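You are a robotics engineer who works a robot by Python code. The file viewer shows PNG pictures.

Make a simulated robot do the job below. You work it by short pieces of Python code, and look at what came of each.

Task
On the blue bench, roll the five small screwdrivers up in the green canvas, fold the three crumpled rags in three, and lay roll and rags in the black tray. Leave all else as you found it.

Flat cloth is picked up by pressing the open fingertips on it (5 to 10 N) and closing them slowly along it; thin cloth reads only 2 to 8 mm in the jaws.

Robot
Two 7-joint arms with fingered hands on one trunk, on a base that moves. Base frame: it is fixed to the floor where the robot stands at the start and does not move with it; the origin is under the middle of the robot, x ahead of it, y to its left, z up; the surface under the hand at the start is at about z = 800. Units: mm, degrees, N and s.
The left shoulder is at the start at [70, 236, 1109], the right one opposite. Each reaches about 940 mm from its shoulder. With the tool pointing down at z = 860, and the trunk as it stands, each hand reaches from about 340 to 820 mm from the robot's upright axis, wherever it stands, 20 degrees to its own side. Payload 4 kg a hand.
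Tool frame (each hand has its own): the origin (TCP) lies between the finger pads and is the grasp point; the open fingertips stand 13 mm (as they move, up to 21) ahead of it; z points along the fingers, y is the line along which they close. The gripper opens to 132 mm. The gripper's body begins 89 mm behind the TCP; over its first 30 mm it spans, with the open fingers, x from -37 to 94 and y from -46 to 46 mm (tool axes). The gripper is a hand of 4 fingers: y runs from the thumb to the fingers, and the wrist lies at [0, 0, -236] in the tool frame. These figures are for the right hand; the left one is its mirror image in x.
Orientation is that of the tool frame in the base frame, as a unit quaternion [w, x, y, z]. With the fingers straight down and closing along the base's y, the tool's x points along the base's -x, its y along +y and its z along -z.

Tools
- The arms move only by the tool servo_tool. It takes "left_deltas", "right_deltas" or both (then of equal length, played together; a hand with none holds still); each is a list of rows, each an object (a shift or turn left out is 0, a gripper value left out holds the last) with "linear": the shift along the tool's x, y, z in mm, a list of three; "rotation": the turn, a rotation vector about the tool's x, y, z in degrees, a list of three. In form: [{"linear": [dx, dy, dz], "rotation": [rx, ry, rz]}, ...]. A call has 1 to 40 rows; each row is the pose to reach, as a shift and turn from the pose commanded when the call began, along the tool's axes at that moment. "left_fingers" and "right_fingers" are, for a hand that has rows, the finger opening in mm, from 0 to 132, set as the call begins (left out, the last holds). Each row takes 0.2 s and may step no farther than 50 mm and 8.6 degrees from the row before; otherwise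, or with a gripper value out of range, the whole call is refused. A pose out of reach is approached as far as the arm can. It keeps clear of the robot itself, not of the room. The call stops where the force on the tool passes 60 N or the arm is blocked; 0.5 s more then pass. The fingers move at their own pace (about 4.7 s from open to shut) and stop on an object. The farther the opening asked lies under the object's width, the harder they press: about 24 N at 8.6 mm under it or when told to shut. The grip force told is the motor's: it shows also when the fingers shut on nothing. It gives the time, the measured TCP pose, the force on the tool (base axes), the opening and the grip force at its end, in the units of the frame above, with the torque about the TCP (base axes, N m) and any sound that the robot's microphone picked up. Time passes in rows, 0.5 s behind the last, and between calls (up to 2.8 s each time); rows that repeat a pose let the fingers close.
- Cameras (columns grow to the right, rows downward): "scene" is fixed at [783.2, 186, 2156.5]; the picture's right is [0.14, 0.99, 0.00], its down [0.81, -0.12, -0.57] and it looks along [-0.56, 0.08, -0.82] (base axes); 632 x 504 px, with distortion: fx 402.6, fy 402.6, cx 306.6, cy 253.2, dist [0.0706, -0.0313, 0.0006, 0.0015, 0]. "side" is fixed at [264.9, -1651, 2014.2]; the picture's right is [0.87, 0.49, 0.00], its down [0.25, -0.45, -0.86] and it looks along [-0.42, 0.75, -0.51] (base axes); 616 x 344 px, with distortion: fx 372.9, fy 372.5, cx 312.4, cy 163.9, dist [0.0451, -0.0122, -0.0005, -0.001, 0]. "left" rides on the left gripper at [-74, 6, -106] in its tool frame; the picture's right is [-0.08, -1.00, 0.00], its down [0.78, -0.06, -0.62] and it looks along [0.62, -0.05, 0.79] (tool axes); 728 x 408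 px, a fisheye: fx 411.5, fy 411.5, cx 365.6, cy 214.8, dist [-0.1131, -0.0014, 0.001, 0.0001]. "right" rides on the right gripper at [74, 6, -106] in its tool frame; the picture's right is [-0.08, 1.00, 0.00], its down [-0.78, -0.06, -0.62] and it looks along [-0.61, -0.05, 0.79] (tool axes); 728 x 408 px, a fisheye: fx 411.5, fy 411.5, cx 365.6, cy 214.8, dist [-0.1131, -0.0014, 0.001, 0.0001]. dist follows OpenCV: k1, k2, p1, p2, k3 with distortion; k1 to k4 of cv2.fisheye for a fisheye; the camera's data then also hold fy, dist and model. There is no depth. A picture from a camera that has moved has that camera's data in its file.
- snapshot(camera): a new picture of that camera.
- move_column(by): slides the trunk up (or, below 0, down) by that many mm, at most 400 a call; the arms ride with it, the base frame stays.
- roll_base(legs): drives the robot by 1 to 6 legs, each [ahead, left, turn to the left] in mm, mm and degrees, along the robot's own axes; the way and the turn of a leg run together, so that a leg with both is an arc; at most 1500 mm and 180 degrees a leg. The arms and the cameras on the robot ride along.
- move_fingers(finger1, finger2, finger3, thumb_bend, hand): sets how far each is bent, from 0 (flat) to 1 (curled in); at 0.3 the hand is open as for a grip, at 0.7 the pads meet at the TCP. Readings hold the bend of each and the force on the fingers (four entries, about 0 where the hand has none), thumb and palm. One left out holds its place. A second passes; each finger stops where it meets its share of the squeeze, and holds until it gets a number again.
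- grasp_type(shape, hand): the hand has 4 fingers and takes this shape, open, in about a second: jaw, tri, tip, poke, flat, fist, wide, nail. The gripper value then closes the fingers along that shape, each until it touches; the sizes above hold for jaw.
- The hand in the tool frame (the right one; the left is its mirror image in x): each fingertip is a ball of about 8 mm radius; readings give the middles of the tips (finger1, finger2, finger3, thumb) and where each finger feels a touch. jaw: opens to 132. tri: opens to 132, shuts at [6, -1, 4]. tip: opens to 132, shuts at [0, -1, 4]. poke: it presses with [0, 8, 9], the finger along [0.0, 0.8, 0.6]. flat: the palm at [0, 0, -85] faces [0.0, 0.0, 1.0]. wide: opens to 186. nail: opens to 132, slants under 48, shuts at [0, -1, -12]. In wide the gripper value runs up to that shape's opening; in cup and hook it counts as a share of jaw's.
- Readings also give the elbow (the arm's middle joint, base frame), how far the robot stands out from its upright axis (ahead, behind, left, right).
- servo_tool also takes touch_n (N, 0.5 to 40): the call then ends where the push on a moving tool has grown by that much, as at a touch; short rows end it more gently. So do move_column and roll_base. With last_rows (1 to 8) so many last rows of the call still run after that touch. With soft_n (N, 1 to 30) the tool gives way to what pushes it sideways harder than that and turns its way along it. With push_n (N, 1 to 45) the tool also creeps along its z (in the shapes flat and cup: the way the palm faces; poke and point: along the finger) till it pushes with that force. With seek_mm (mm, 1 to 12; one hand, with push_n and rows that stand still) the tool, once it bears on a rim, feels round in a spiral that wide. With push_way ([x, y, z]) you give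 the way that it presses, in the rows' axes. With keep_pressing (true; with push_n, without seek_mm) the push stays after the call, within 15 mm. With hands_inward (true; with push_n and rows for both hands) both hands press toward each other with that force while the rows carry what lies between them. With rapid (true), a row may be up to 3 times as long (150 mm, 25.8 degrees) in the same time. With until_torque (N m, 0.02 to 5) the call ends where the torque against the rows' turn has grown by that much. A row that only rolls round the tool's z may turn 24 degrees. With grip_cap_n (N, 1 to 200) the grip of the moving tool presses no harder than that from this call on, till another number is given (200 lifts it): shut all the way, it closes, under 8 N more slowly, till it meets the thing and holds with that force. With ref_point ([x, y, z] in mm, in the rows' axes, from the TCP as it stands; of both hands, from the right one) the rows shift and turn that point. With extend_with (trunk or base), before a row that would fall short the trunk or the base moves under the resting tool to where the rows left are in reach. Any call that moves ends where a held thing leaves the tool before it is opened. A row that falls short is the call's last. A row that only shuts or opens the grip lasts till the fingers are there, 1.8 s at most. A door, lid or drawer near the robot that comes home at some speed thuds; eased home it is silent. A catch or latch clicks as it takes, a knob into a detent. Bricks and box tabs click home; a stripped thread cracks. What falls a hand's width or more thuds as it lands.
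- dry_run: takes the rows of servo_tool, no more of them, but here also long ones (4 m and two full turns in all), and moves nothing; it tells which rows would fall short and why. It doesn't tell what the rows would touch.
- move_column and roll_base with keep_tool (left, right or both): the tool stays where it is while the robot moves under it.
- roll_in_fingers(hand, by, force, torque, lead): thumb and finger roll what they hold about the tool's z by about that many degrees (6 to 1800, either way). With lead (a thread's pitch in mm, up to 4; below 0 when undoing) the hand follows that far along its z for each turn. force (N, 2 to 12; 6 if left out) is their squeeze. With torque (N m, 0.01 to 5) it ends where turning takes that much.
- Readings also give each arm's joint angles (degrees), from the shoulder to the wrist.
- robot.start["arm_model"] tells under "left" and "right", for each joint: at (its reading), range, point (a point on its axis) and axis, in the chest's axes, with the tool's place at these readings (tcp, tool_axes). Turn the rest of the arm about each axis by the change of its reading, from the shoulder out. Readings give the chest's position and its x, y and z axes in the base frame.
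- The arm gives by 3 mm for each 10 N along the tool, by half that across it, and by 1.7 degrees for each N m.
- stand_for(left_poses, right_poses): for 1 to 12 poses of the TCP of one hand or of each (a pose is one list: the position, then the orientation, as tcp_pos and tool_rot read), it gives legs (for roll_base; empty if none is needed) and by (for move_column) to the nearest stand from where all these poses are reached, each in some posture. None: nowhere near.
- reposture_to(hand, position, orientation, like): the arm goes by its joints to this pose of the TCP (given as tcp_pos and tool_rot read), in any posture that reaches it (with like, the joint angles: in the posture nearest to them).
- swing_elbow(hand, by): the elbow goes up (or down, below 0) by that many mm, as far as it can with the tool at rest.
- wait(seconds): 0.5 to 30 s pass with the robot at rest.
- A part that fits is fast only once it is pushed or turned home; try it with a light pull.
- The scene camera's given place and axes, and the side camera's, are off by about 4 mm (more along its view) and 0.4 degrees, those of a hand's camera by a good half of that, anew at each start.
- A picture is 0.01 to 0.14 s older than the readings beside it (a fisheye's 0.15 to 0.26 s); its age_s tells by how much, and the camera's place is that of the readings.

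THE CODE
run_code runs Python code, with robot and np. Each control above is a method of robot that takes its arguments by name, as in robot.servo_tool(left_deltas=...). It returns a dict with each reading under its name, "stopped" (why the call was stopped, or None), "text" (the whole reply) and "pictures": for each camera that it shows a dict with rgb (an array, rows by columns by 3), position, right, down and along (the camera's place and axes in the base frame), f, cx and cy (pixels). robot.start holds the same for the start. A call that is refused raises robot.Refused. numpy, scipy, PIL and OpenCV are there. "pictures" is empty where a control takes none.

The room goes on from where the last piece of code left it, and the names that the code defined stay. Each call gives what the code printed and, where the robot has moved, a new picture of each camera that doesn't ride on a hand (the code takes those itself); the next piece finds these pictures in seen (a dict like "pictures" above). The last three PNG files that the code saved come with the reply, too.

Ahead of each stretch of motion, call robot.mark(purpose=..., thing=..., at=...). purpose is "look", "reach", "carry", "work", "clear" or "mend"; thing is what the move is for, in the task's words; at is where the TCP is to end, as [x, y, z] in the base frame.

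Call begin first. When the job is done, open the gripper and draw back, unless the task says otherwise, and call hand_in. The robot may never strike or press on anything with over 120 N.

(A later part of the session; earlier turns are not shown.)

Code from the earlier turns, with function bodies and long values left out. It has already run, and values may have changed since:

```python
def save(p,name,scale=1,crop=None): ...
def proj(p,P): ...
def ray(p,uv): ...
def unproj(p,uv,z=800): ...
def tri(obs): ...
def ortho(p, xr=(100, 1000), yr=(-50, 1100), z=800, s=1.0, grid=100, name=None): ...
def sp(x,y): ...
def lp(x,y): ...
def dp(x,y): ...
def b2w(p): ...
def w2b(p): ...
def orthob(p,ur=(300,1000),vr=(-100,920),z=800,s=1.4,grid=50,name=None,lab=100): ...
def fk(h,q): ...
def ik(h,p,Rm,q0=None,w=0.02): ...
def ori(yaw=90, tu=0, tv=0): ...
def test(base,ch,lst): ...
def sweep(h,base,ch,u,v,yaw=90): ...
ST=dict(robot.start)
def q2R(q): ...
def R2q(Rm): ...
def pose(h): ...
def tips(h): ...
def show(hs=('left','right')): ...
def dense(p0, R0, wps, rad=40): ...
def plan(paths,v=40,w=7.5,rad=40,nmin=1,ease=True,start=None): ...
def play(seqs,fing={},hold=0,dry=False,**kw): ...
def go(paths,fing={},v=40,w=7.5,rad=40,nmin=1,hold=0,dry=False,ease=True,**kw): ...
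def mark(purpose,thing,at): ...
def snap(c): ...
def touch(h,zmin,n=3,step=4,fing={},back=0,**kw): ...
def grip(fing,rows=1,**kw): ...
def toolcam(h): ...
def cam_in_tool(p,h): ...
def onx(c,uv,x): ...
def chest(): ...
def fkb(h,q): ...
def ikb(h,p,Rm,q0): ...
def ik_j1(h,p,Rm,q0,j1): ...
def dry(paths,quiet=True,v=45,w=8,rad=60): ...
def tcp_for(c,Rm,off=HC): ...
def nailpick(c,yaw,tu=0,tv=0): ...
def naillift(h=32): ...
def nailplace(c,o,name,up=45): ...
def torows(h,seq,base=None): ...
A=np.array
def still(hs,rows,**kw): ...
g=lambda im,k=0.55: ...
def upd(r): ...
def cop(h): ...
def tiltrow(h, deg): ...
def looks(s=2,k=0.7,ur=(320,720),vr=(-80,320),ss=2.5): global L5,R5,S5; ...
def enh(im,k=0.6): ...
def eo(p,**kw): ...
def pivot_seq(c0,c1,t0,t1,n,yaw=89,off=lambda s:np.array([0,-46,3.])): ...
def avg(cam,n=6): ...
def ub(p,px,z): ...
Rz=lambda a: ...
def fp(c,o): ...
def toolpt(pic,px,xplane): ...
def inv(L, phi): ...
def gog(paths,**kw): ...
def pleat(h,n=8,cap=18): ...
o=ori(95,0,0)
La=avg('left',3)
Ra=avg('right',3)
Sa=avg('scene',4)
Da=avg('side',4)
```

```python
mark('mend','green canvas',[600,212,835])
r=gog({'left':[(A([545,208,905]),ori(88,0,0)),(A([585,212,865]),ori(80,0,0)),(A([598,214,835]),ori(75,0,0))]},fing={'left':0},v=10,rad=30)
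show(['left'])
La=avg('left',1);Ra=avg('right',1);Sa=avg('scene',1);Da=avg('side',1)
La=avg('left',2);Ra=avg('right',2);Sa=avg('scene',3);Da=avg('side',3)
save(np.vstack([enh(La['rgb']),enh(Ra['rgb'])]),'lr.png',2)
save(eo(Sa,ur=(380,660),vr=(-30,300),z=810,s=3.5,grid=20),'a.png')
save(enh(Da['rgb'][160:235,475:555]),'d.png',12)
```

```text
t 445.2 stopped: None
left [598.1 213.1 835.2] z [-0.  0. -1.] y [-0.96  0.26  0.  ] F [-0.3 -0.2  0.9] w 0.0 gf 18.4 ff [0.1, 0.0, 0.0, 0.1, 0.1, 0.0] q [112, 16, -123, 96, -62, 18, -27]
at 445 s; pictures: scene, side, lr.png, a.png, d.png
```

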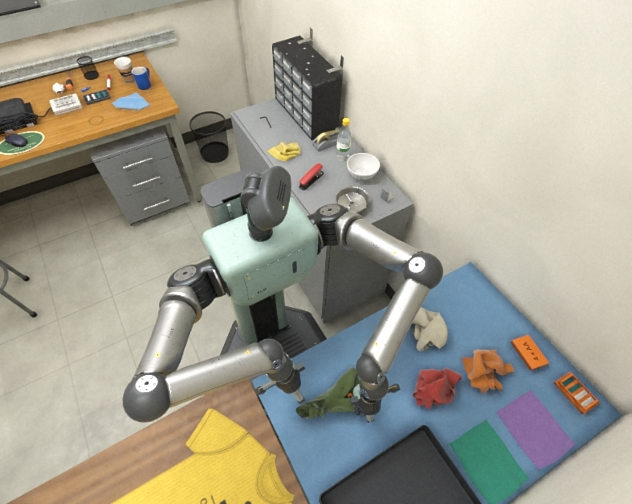

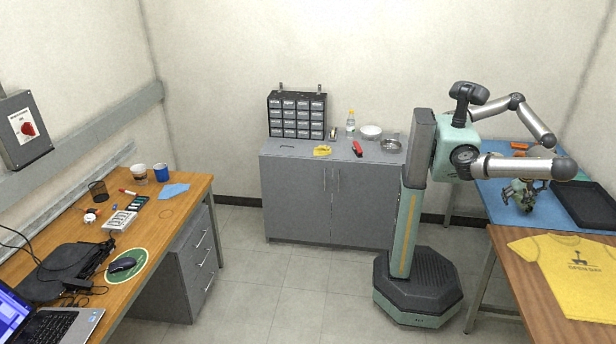

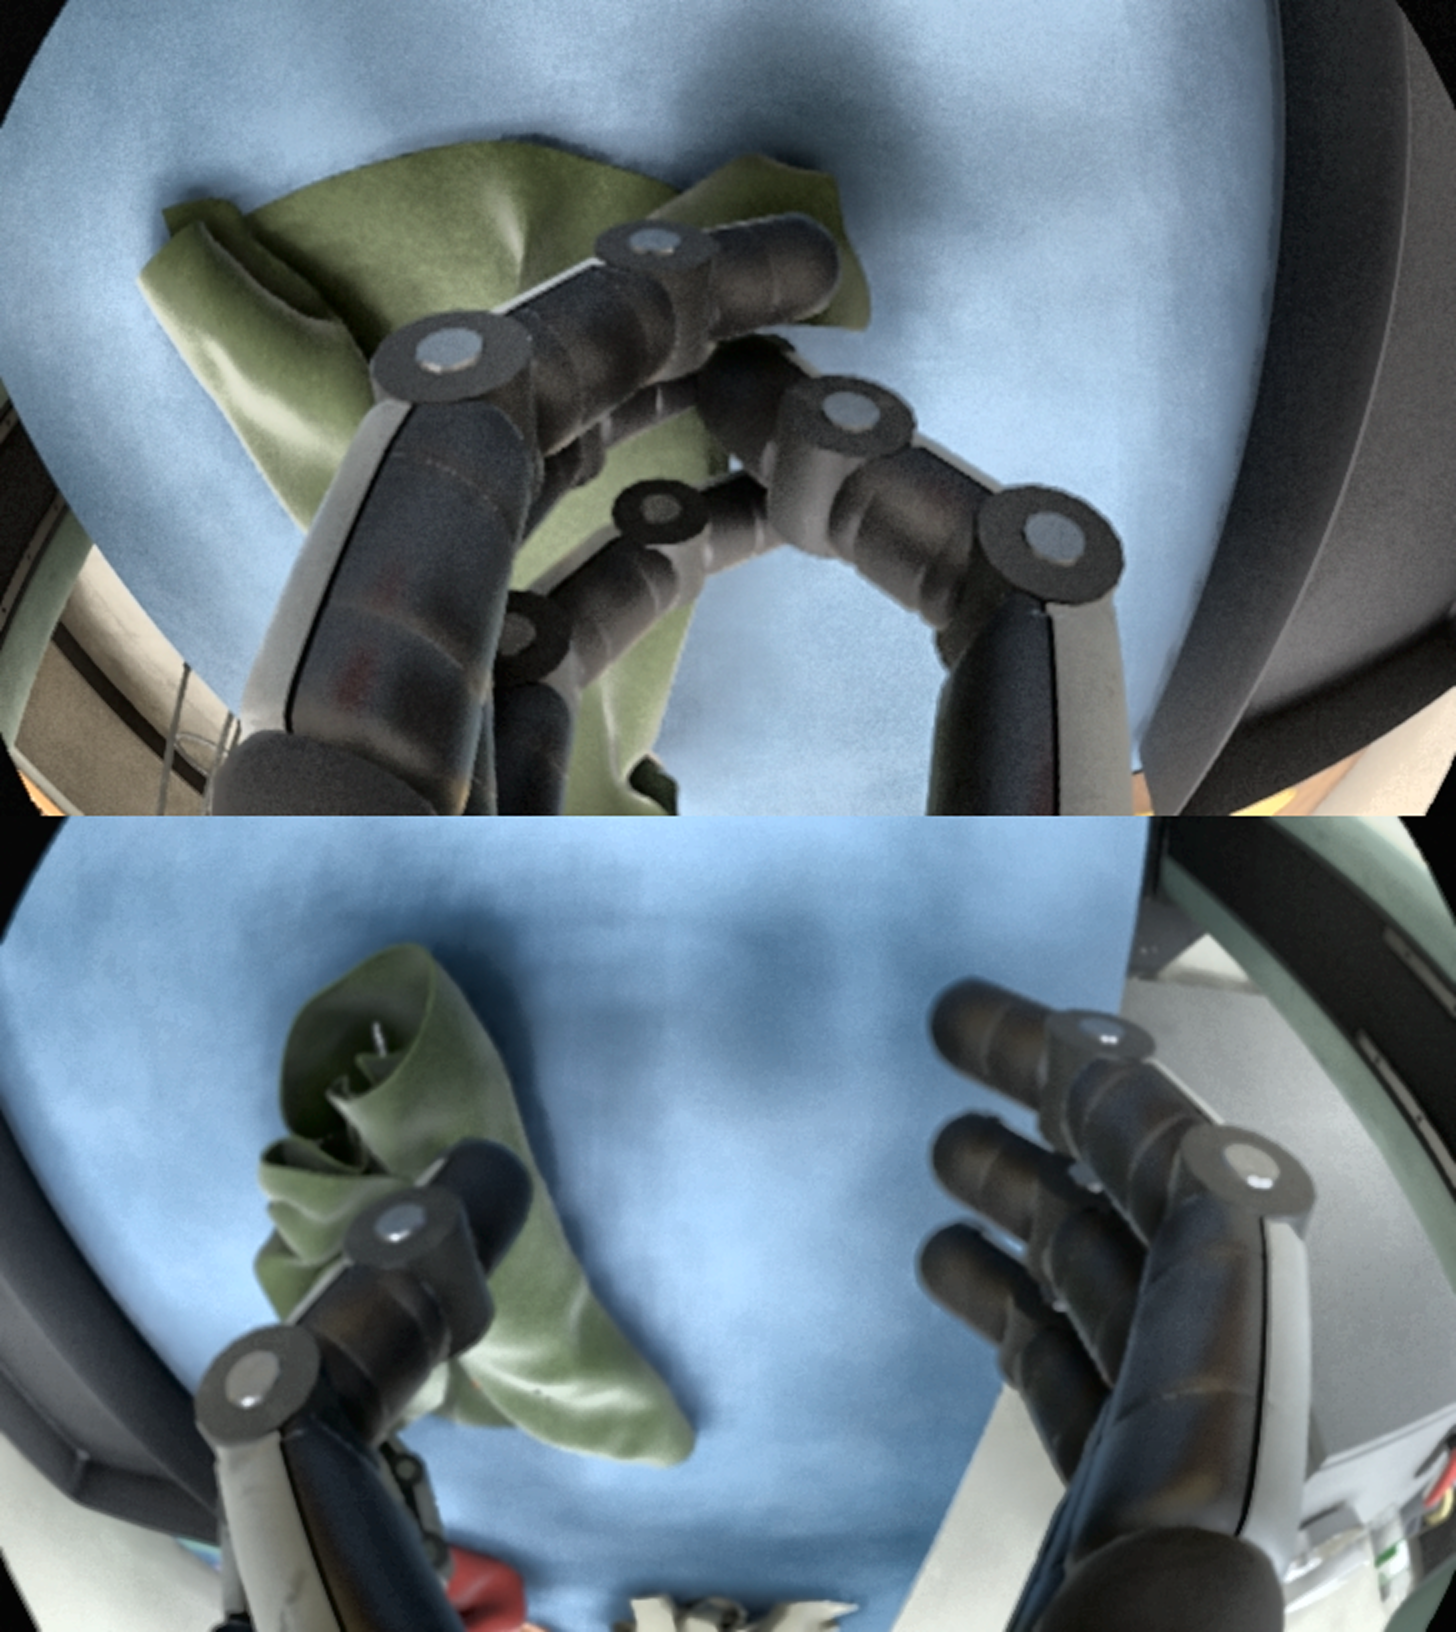

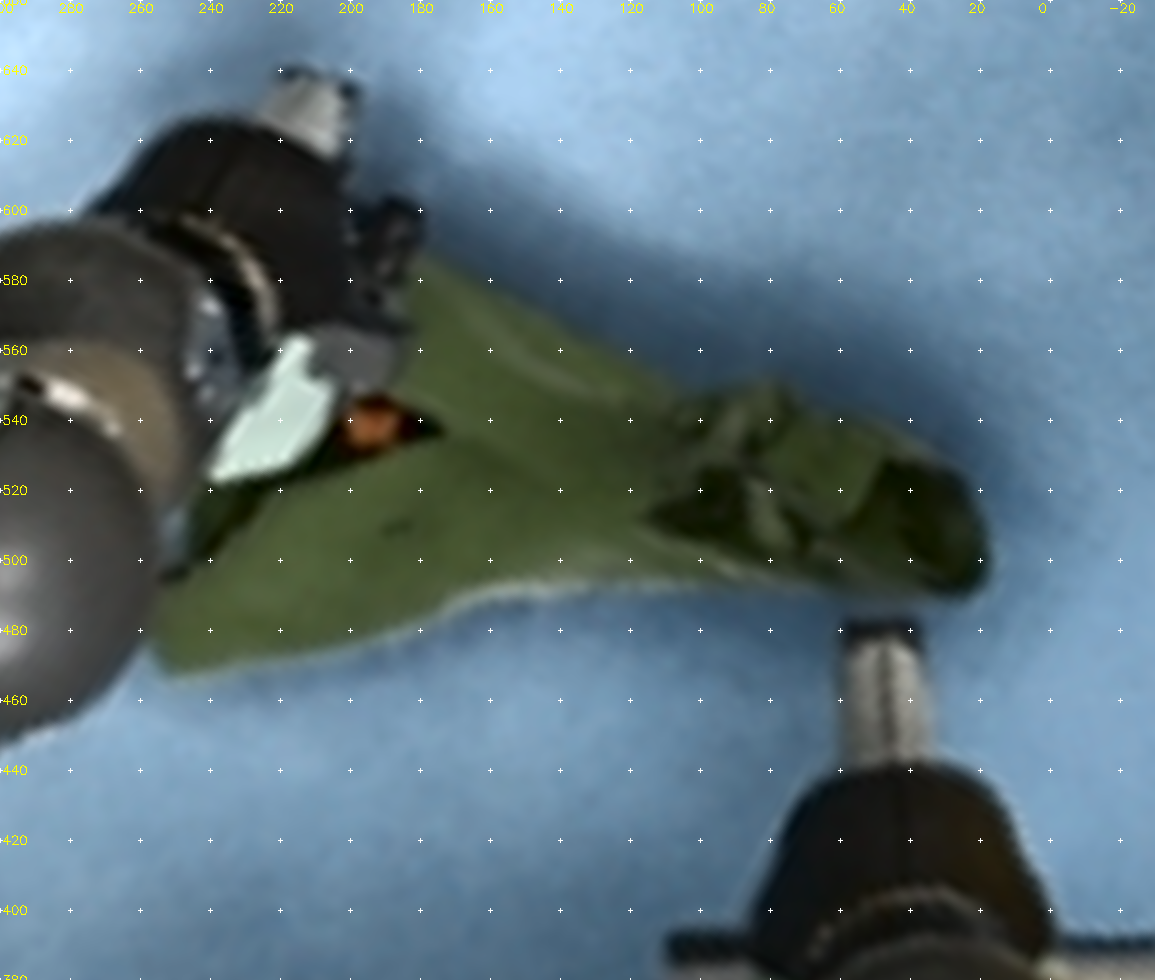

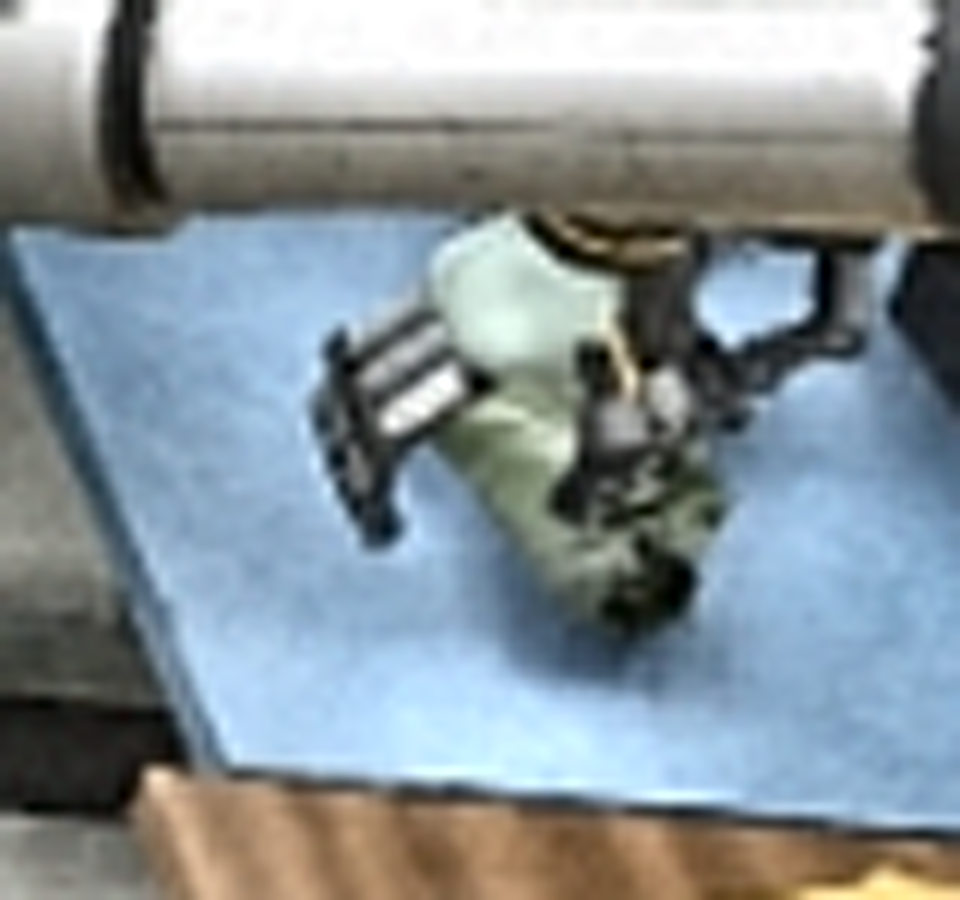

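```python
mark('mend','screwdrivers',[520,215,885])
r=grip({'left':34},rows=1)
r=gog({'left':[(A([596,220,865]),ori(80,0,-5)),(A([520,225,885]),ori(90,0,-12))]},fing={'left':100},v=14,rad=25)
show(['left'])
La=avg('left',1)
La=avg('left',3);Ra=avg('right',2);Sa=avg('scene',3);Da=avg('side',3)
save(np.vstack([enh(La['rgb']),enh(Ra['rgb'])]),'lr.png',2)
save(eo(Sa,ur=(420,660),vr=(-30,300),z=810,s=3.5,grid=20),'a.png')
save(eo(La,ur=(420,660),vr=(-30,300),z=810,s=3.5,grid=20),'b.png')
```

```text
t 448.7 stopped: None
left [520.  225.4 884.7] z [-0.   -0.21 -0.98] y [-1.  0.  0.] F [0.2 0.  0.2] w 99.2 gf 0.1 ff [0.0, 0.0, 0.0, 0.0, 0.1, 0.0] q [116, 35, -115, 119, -59, 15, -6]
at 449 s; pictures: scene, side, lr.png, a.png, b.png
```

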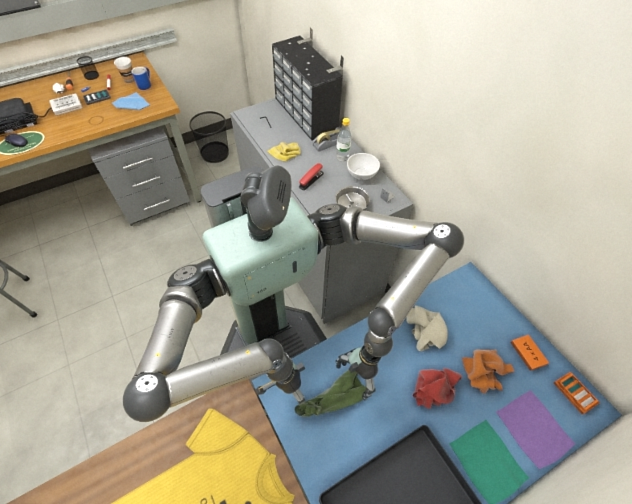

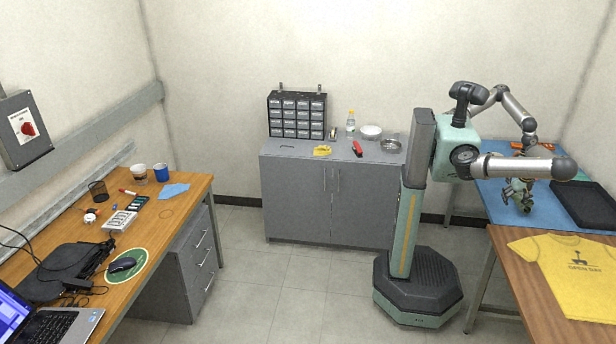

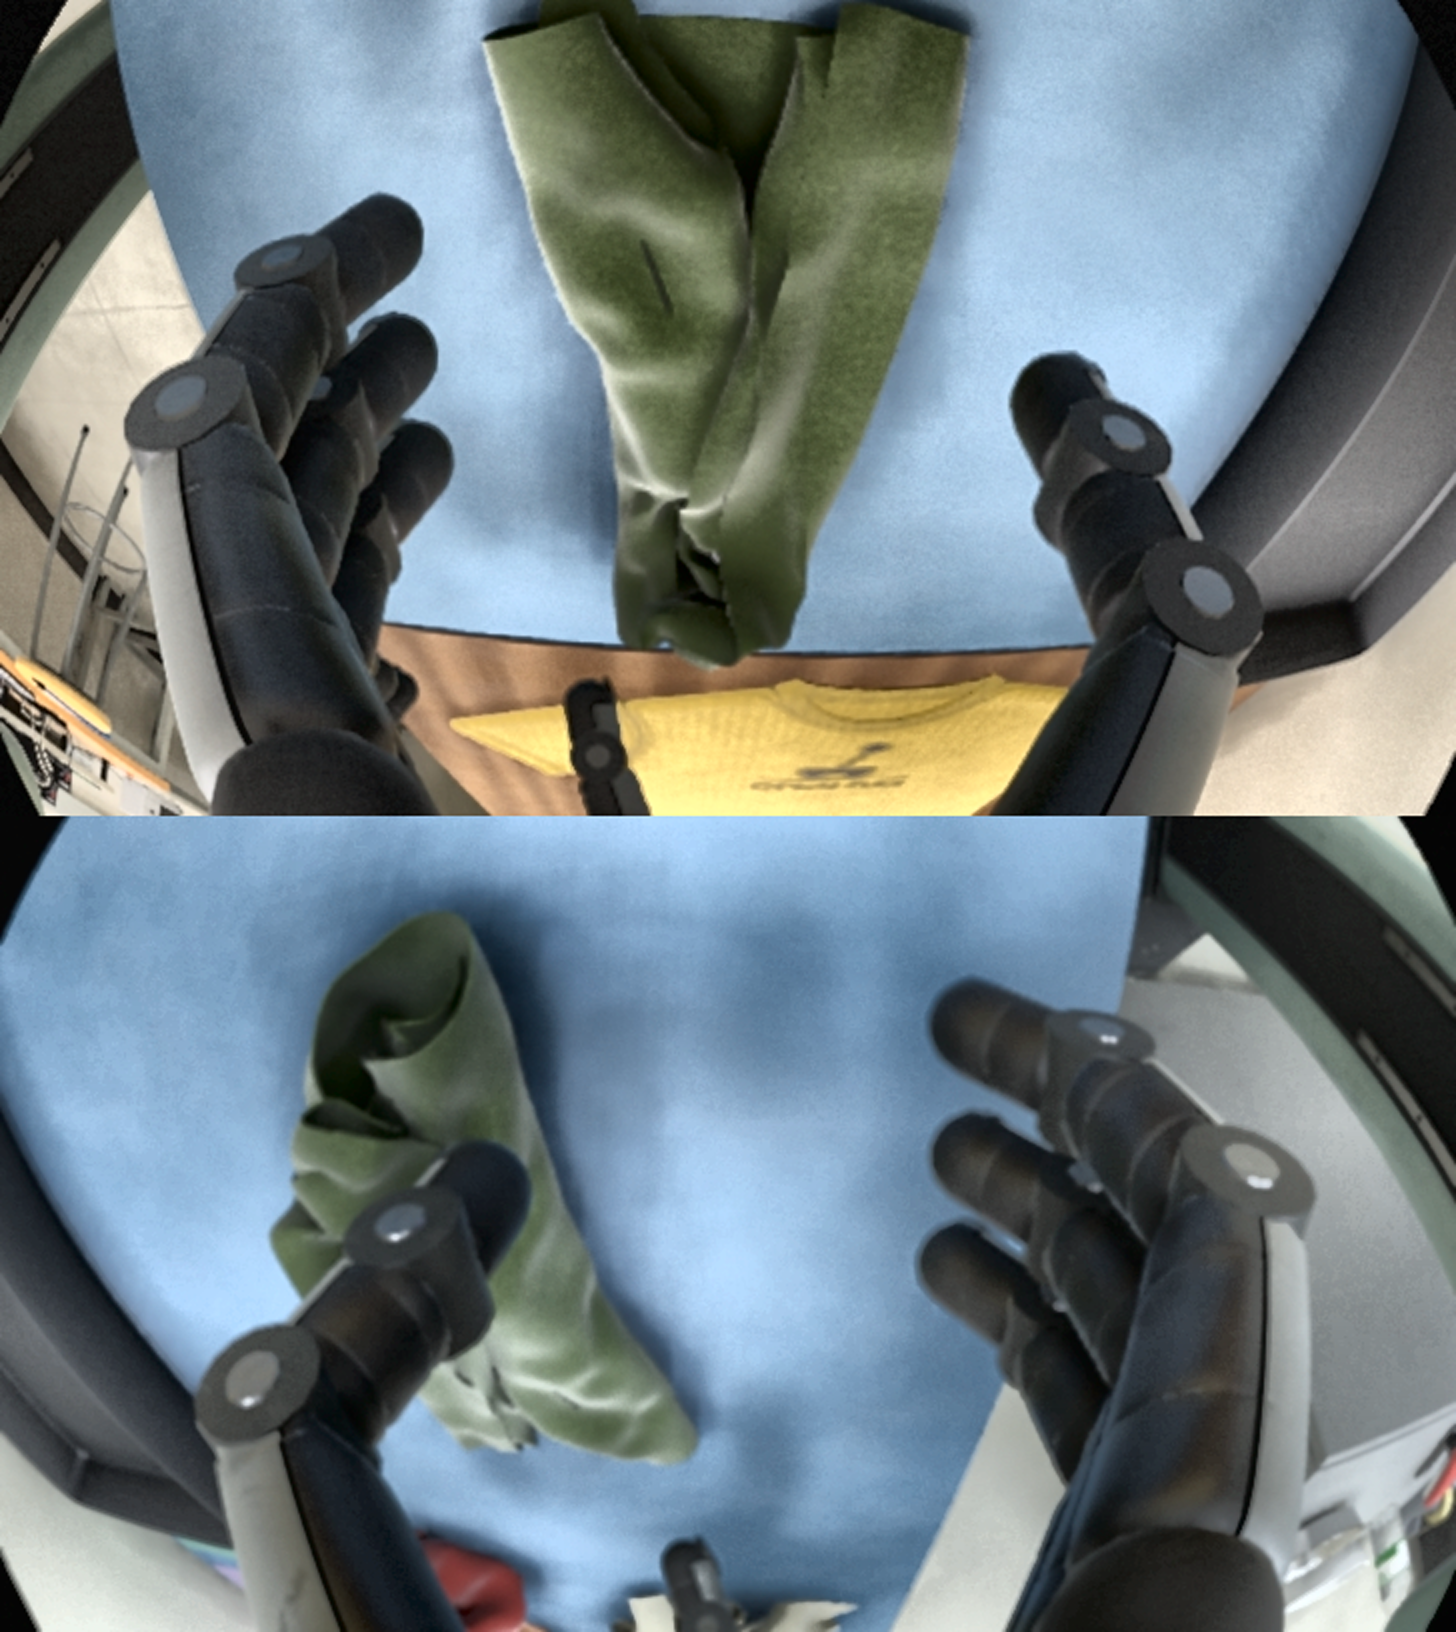

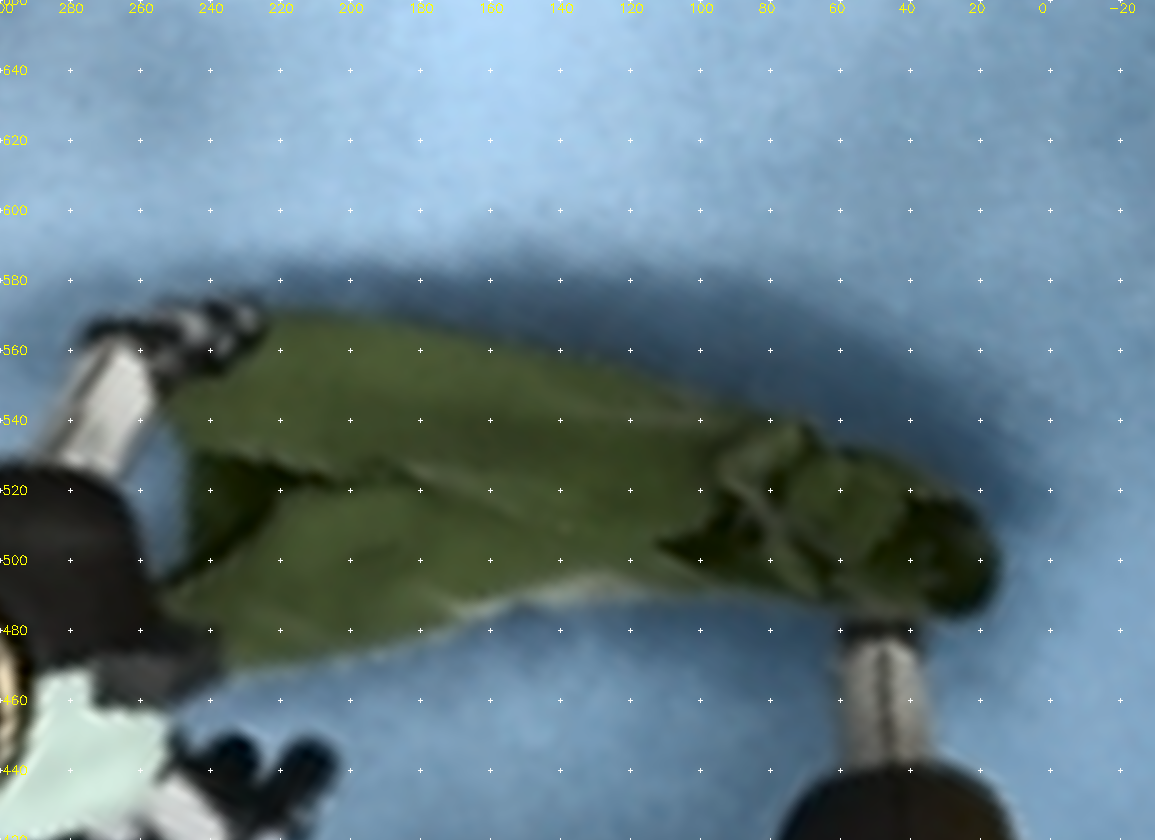

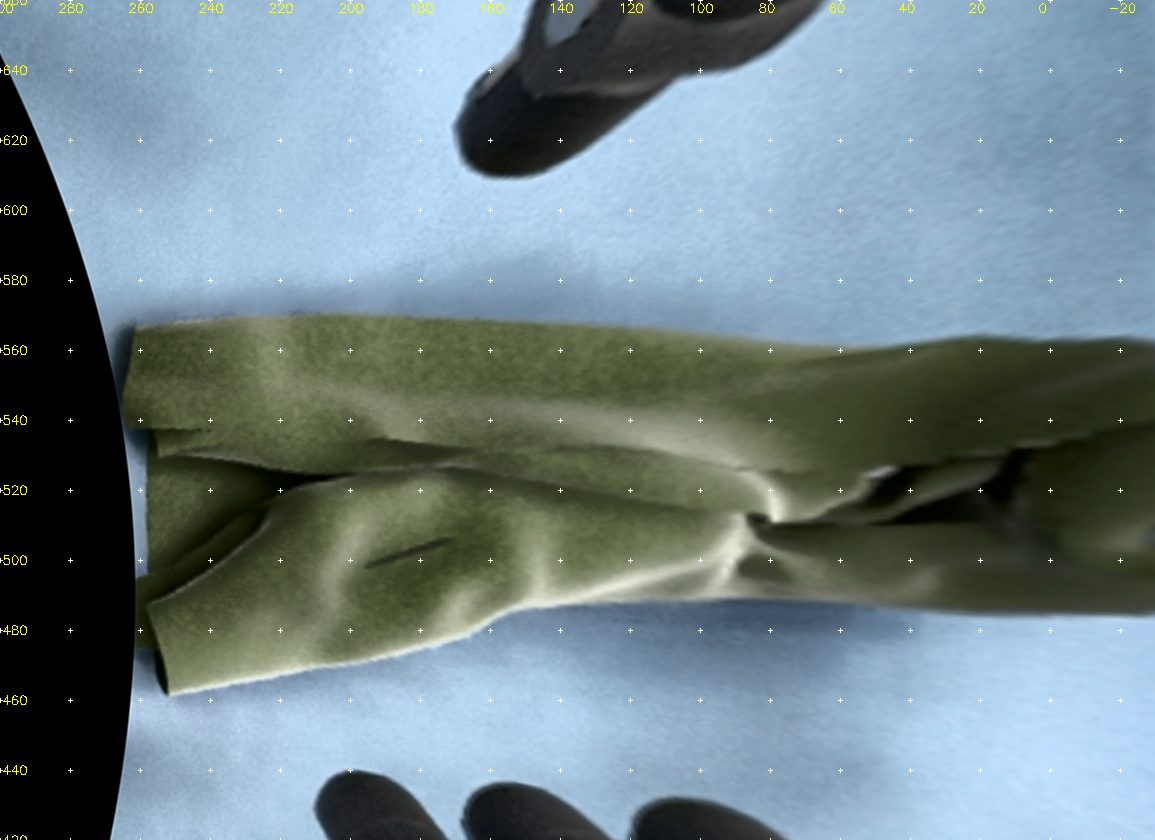

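```python
for z in (805,815,825,835,845,855,865):
    print(z,[np.round(ub(Ra,p,z)[:2]) for p in [(222,48),(160,100),(157,140),(185,125),(235,95),(150,152)]])
for z in (805,825,845,865):
    print(z,[np.round(ub(Sa,np.ravel(proj(Sa,b2w(A([u_,v_,810])))),z)[:2]) for u_,v_ in [(500,14),(518,27),(484,27),(505,45)]])
save(enh(Ra['rgb'][20:260,110:300]),'r.png',5)
save(enh(Da['rgb'][185:225,505:545]),'d.png',22)
for z in (805,825,845): print(z,np.round(ub(Da,(525,210),z)),np.round(ub(Da,(525,214),z)))
```

```text
805 [array([503.,  24.]), array([545.,  45.]), array([558.,  70.]), array([536.,  63.]), array([502.,  51.]), array([566.,  77.])]
815 [array([498.,  20.]), array([538.,  39.]), array([550.,  63.]), array([530.,  57.]), array([498.,  45.]), array([558.,  70.])]
825 [array([494.,  16.]), array([532.,  34.]), array([543.,  56.]), array([523.,  51.]), array([494.,  39.]), array([550.,  63.])]
835 [array([490.,  12.]), array([525.,  29.]), array([535.,  50.]), array([517.,  44.]), array([490.,  34.]), array([542.,  56.])]
845 [array([486.,   8.]), array([518.,  24.]), array([528.,  43.]), array([511.,  38.]), array([486.,  28.]), array([534.,  48.])]
855 [array([482.,   4.]), array([512.,  18.]), array([520.,  36.]), array([505.,  32.]), array([482.,  23.]), array([526.,  41.])]
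865 [array([478.,  -0.]), array([505.,  13.]), array([513.,  29.]), array([499.,  25.]), array([478.,  17.]), array([518.,  34.])]
805 [array([499.,  14.]), array([517.,  28.]), array([483.,  28.]), array([504.,  46.])]
825 [array([503.,  13.]), array([521.,  26.]), array([488.,  26.]), array([508.,  43.])]
845 [array([508.,  11.]), array([525.,  23.]), array([492.,  23.]), array([513.,  41.])]
865 [array([512.,   9.]), array([530.,  21.]), array([497.,  21.]), array([517.,  39.])]
805 [513.  65. 805.] [502.  30. 805.]
825 [499.  37. 825.] [488.   3. 825.]
845 [485.   9. 845.] [474. -25. 845.]
at 449 s; pictures: r.png, d.png
```

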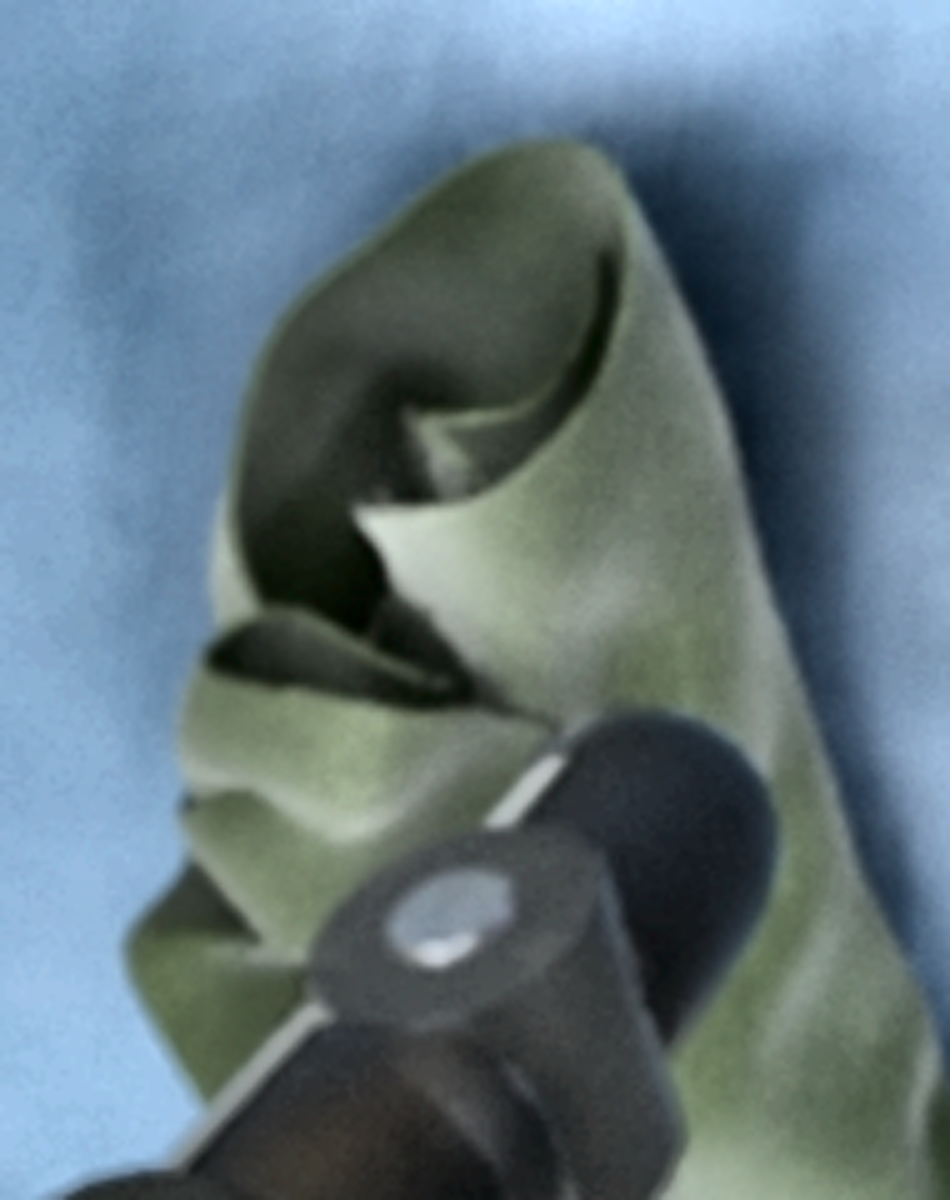

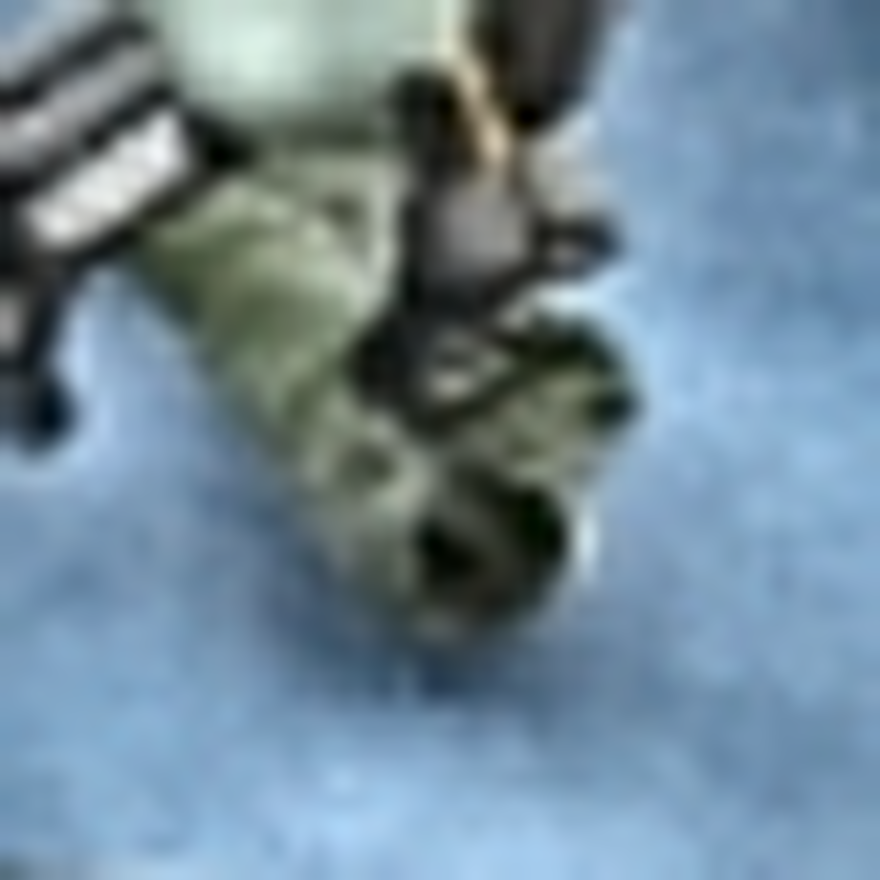

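```python
mark('mend','green canvas',[505,385,815])
o=ori(90,0,0)
print(dry({'left':[(A([513,243,850]),o),(A([513,243,816]),o),(A([500,385,816]),o)]}))
r=gog({'left':[(A([513,243,858]),o),(A([513,243,820]),o)]},fing={'left':14},v=9,rad=10,nmin=14)
r=still(['left'],3,push_n=6)
show(['left']); print(cop('left'))
p,Rm=pose('left')
r=go({'left':[(A([500,385,p[2]]),o)]},fing={'left':14},v=12,push_n=6)
show(['left'])
Ra=avg('right',2);Sa=avg('scene',2);La=avg('left',2)
save(np.vstack([enh(La['rgb']),enh(Ra['rgb'])]),'lr.png',2)
save(eo(Sa,ur=(400,660),vr=(60,460),z=810,s=3,grid=20),'a.png')
```

```text
(6, 'every row is in reach')
t 453.1 stopped: None
left [514.7 243.  824.7] z [ 0.   -0.01 -1.  ] y [-1. -0. -0.] F [2.8 1.4 5.9] w 14.8 gf 0.0 ff [0.0, 0.1, 5.9, 0.0, 0.0, 0.0] q [112, 26, -120, 116, -63, 9, -3]
(array([2.8, 1.4, 5.9]), array([-0.133,  0.127,  0.04 ]), array([-21., -23.]))
t 456.4 stopped: None
left [499.4 382.9 814.1] z [ 0.01  0.   -1.  ] y [-1.    0.   -0.01] F [ 0.  -2.9  6.3] w 14.1 gf 0.0 ff [1.2, 0.1, 0.1, 0.0, 4.3, 0.1] q [116, 48, -128, 122, -65, 4, -20]
at 457 s; pictures: scene, side, lr.png, a.png
```

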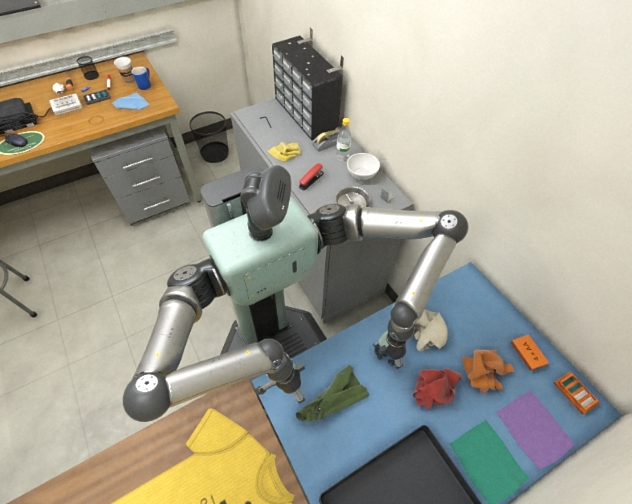

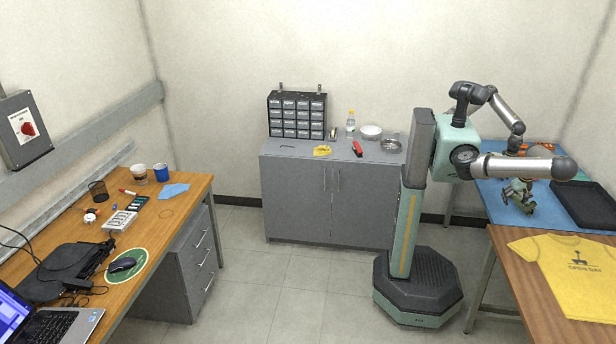

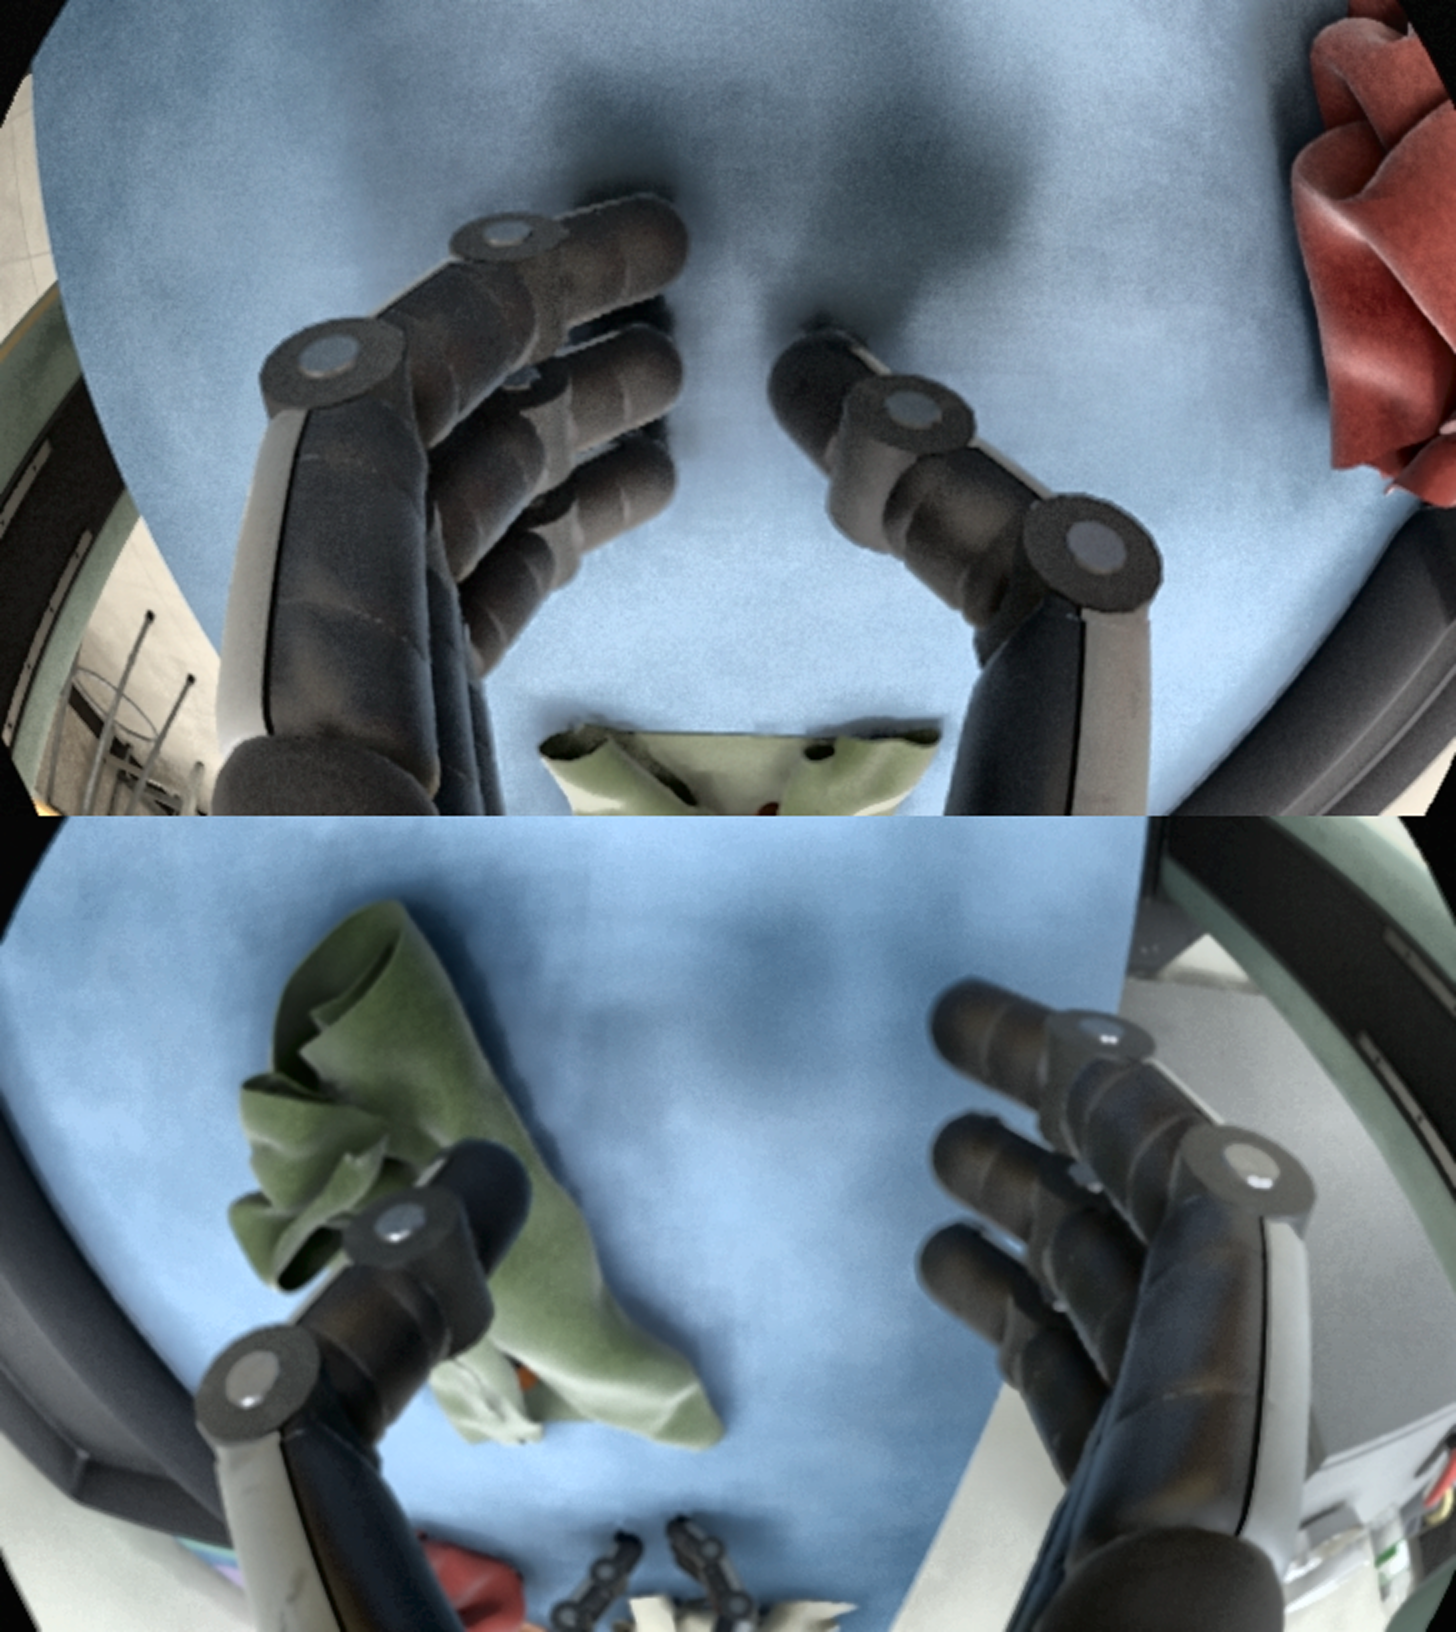

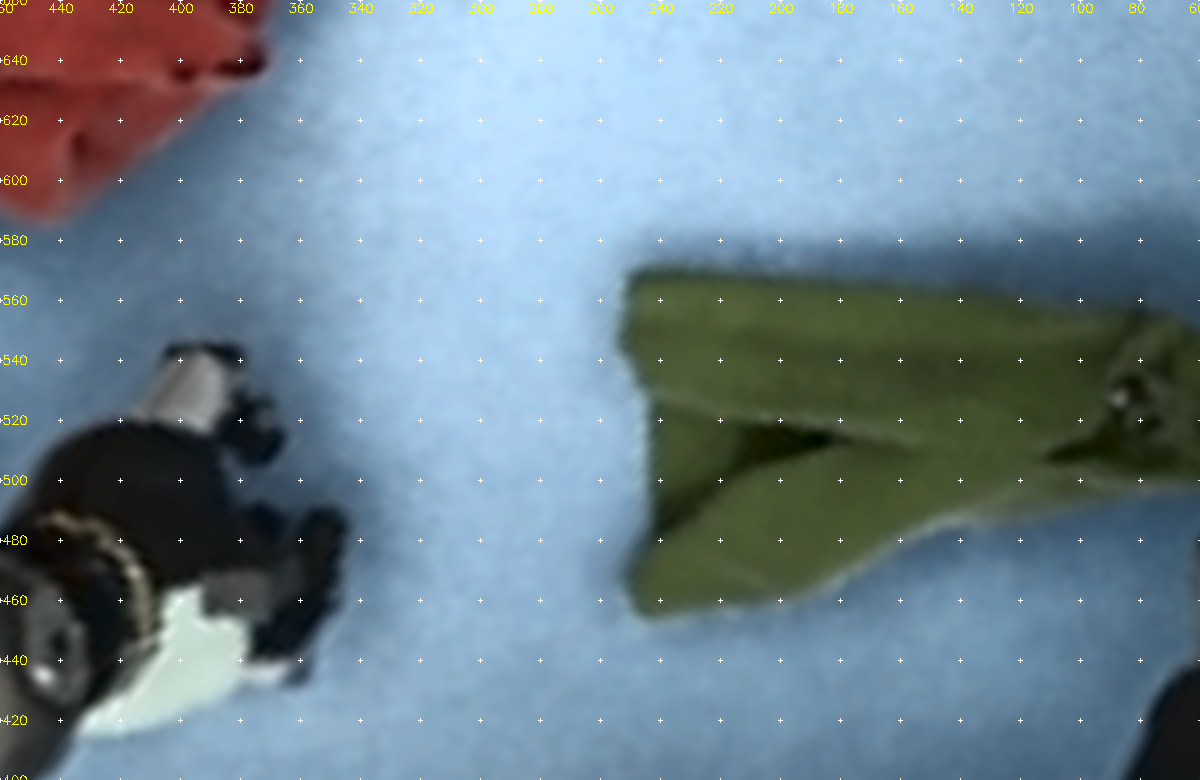

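```python
o=ori(90,0,0)
mark('mend','green canvas',[548,243,815])
r=gog({'left':[(A([503,375,835]),o),(A([540,270,850]),o),(A([548,243,838]),o),(A([548,243,818]),o)]},fing={'left':44},v=16,rad=15)
show(['left'])
r=still(['left'],3,push_n=6)
show(['left']); print(cop('left'))
La=avg('left',2)
save(enh(La['rgb']),'l.png',2)
```

```text
t 460.0 stopped: None
left [547.8 245.  814.7] z [-0.    0.01 -1.  ] y [-1.  0.  0.] F [0.  0.1 0.8] w 44.1 gf 0.1 ff [0.0, 0.0, 0.1, 0.0, 0.0, 0.1] q [109, 24, -120, 108, -65, 10, -9]
t 460.9 stopped: None
left [547.5 245.  813.9] z [-0.  0. -1.] y [-1.  0.  0.] F [0.2 2.  7.9] w 44.5 gf 0.0 ff [0.0, 0.0, 0.1, 0.0, 1.3, 0.0] q [109, 24, -120, 108, -65, 10, -9]
(array([0.2, 2. , 7.9]), array([-0.056,  0.161, -0.03 ]), array([-20.,  -7.]))
at 461 s; pictures: scene, side, l.png
```

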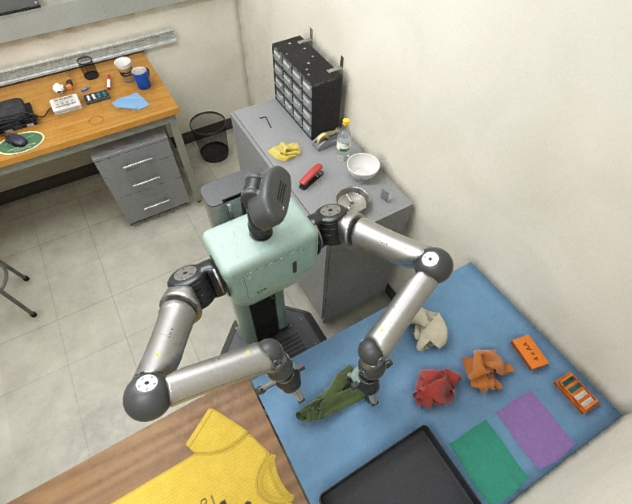

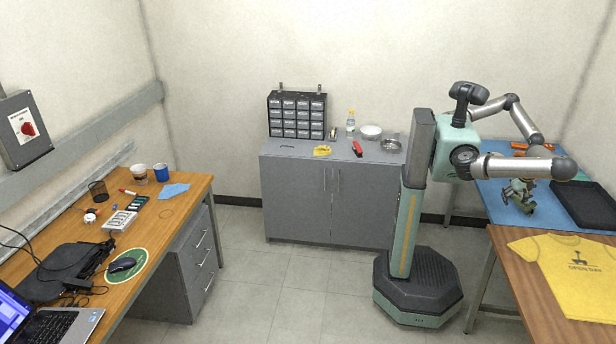

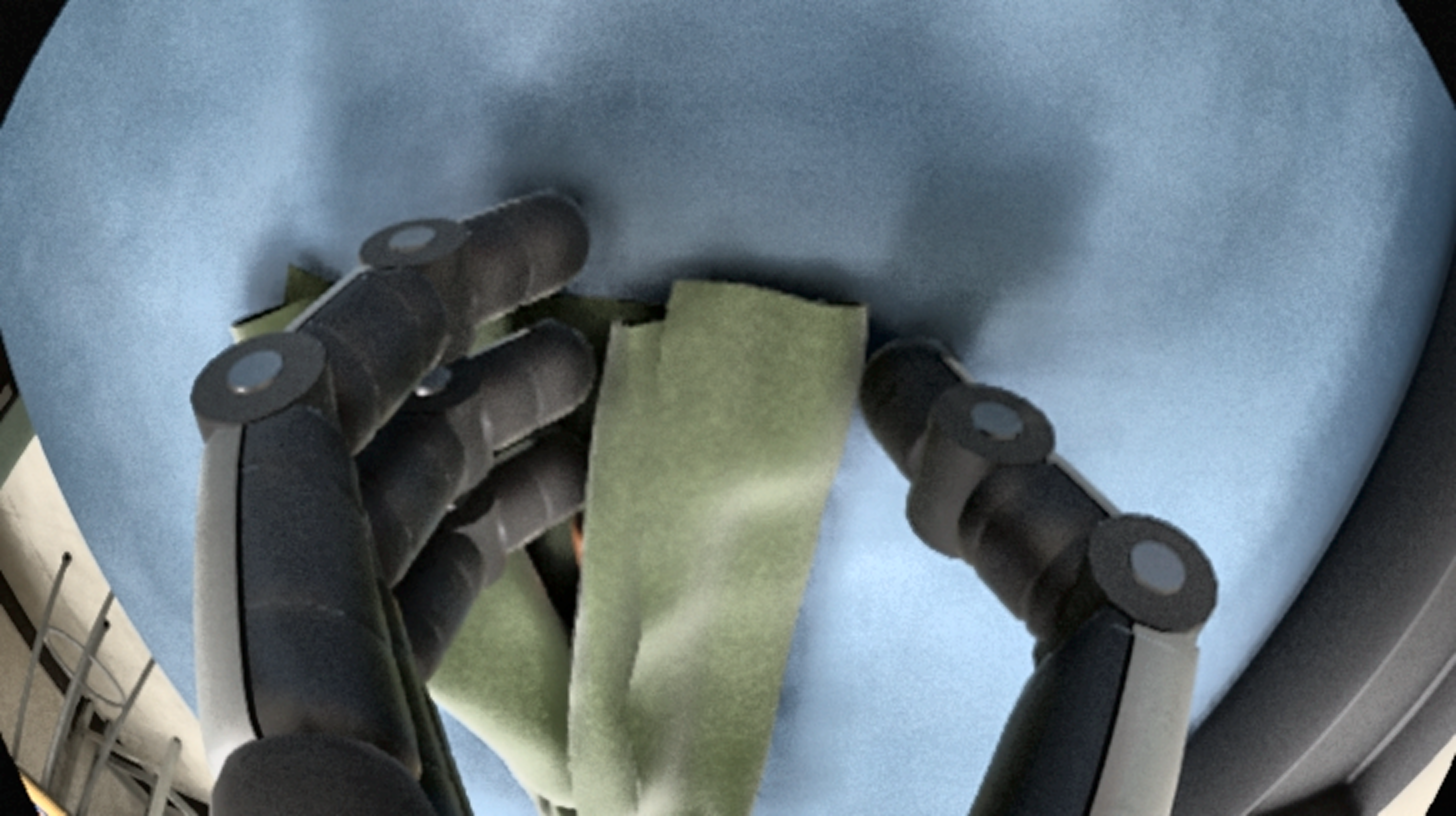

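```python
r=grip({'left':0},rows=3,push_n=5,grip_cap_n=22)
show(['left'])
mark('mend','green canvas',[520,385,822])
r=gog({'left':[(A([547,252,822]),o),(A([540,290,823]),o)]},fing={'left':0},v=8,rad=5)
show(['left'])
La=avg('left',2);Ra=avg('right',2)
save(np.vstack([enh(La['rgb']),enh(Ra['rgb'])]),'lr.png',2)
```

```text
t 467.8 stopped: None
left [548.6 244.4 813.8] z [-0.01  0.01 -1.  ] y [-1.    0.    0.01] F [ 1.8 -0.8  4.9] w 0.8 gf 21.7 ff [0.0, 0.0, 0.1, 0.0, 0.0, 0.0] q [109, 24, -120, 108, -65, 10, -9]
t 469.8 stopped: None
left [538.8 290.3 820.8] z [ 0.  0. -1.] y [-1.  0. -0.] F [ 0.2 -1.1  0.2] w 0.0 gf 22.1 ff [0.1, 0.0, 0.0, 0.0, 0.0, 0.0] q [111, 32, -121, 113, -66, 9, -12]
at 470 s; pictures: scene, side, lr.png
```

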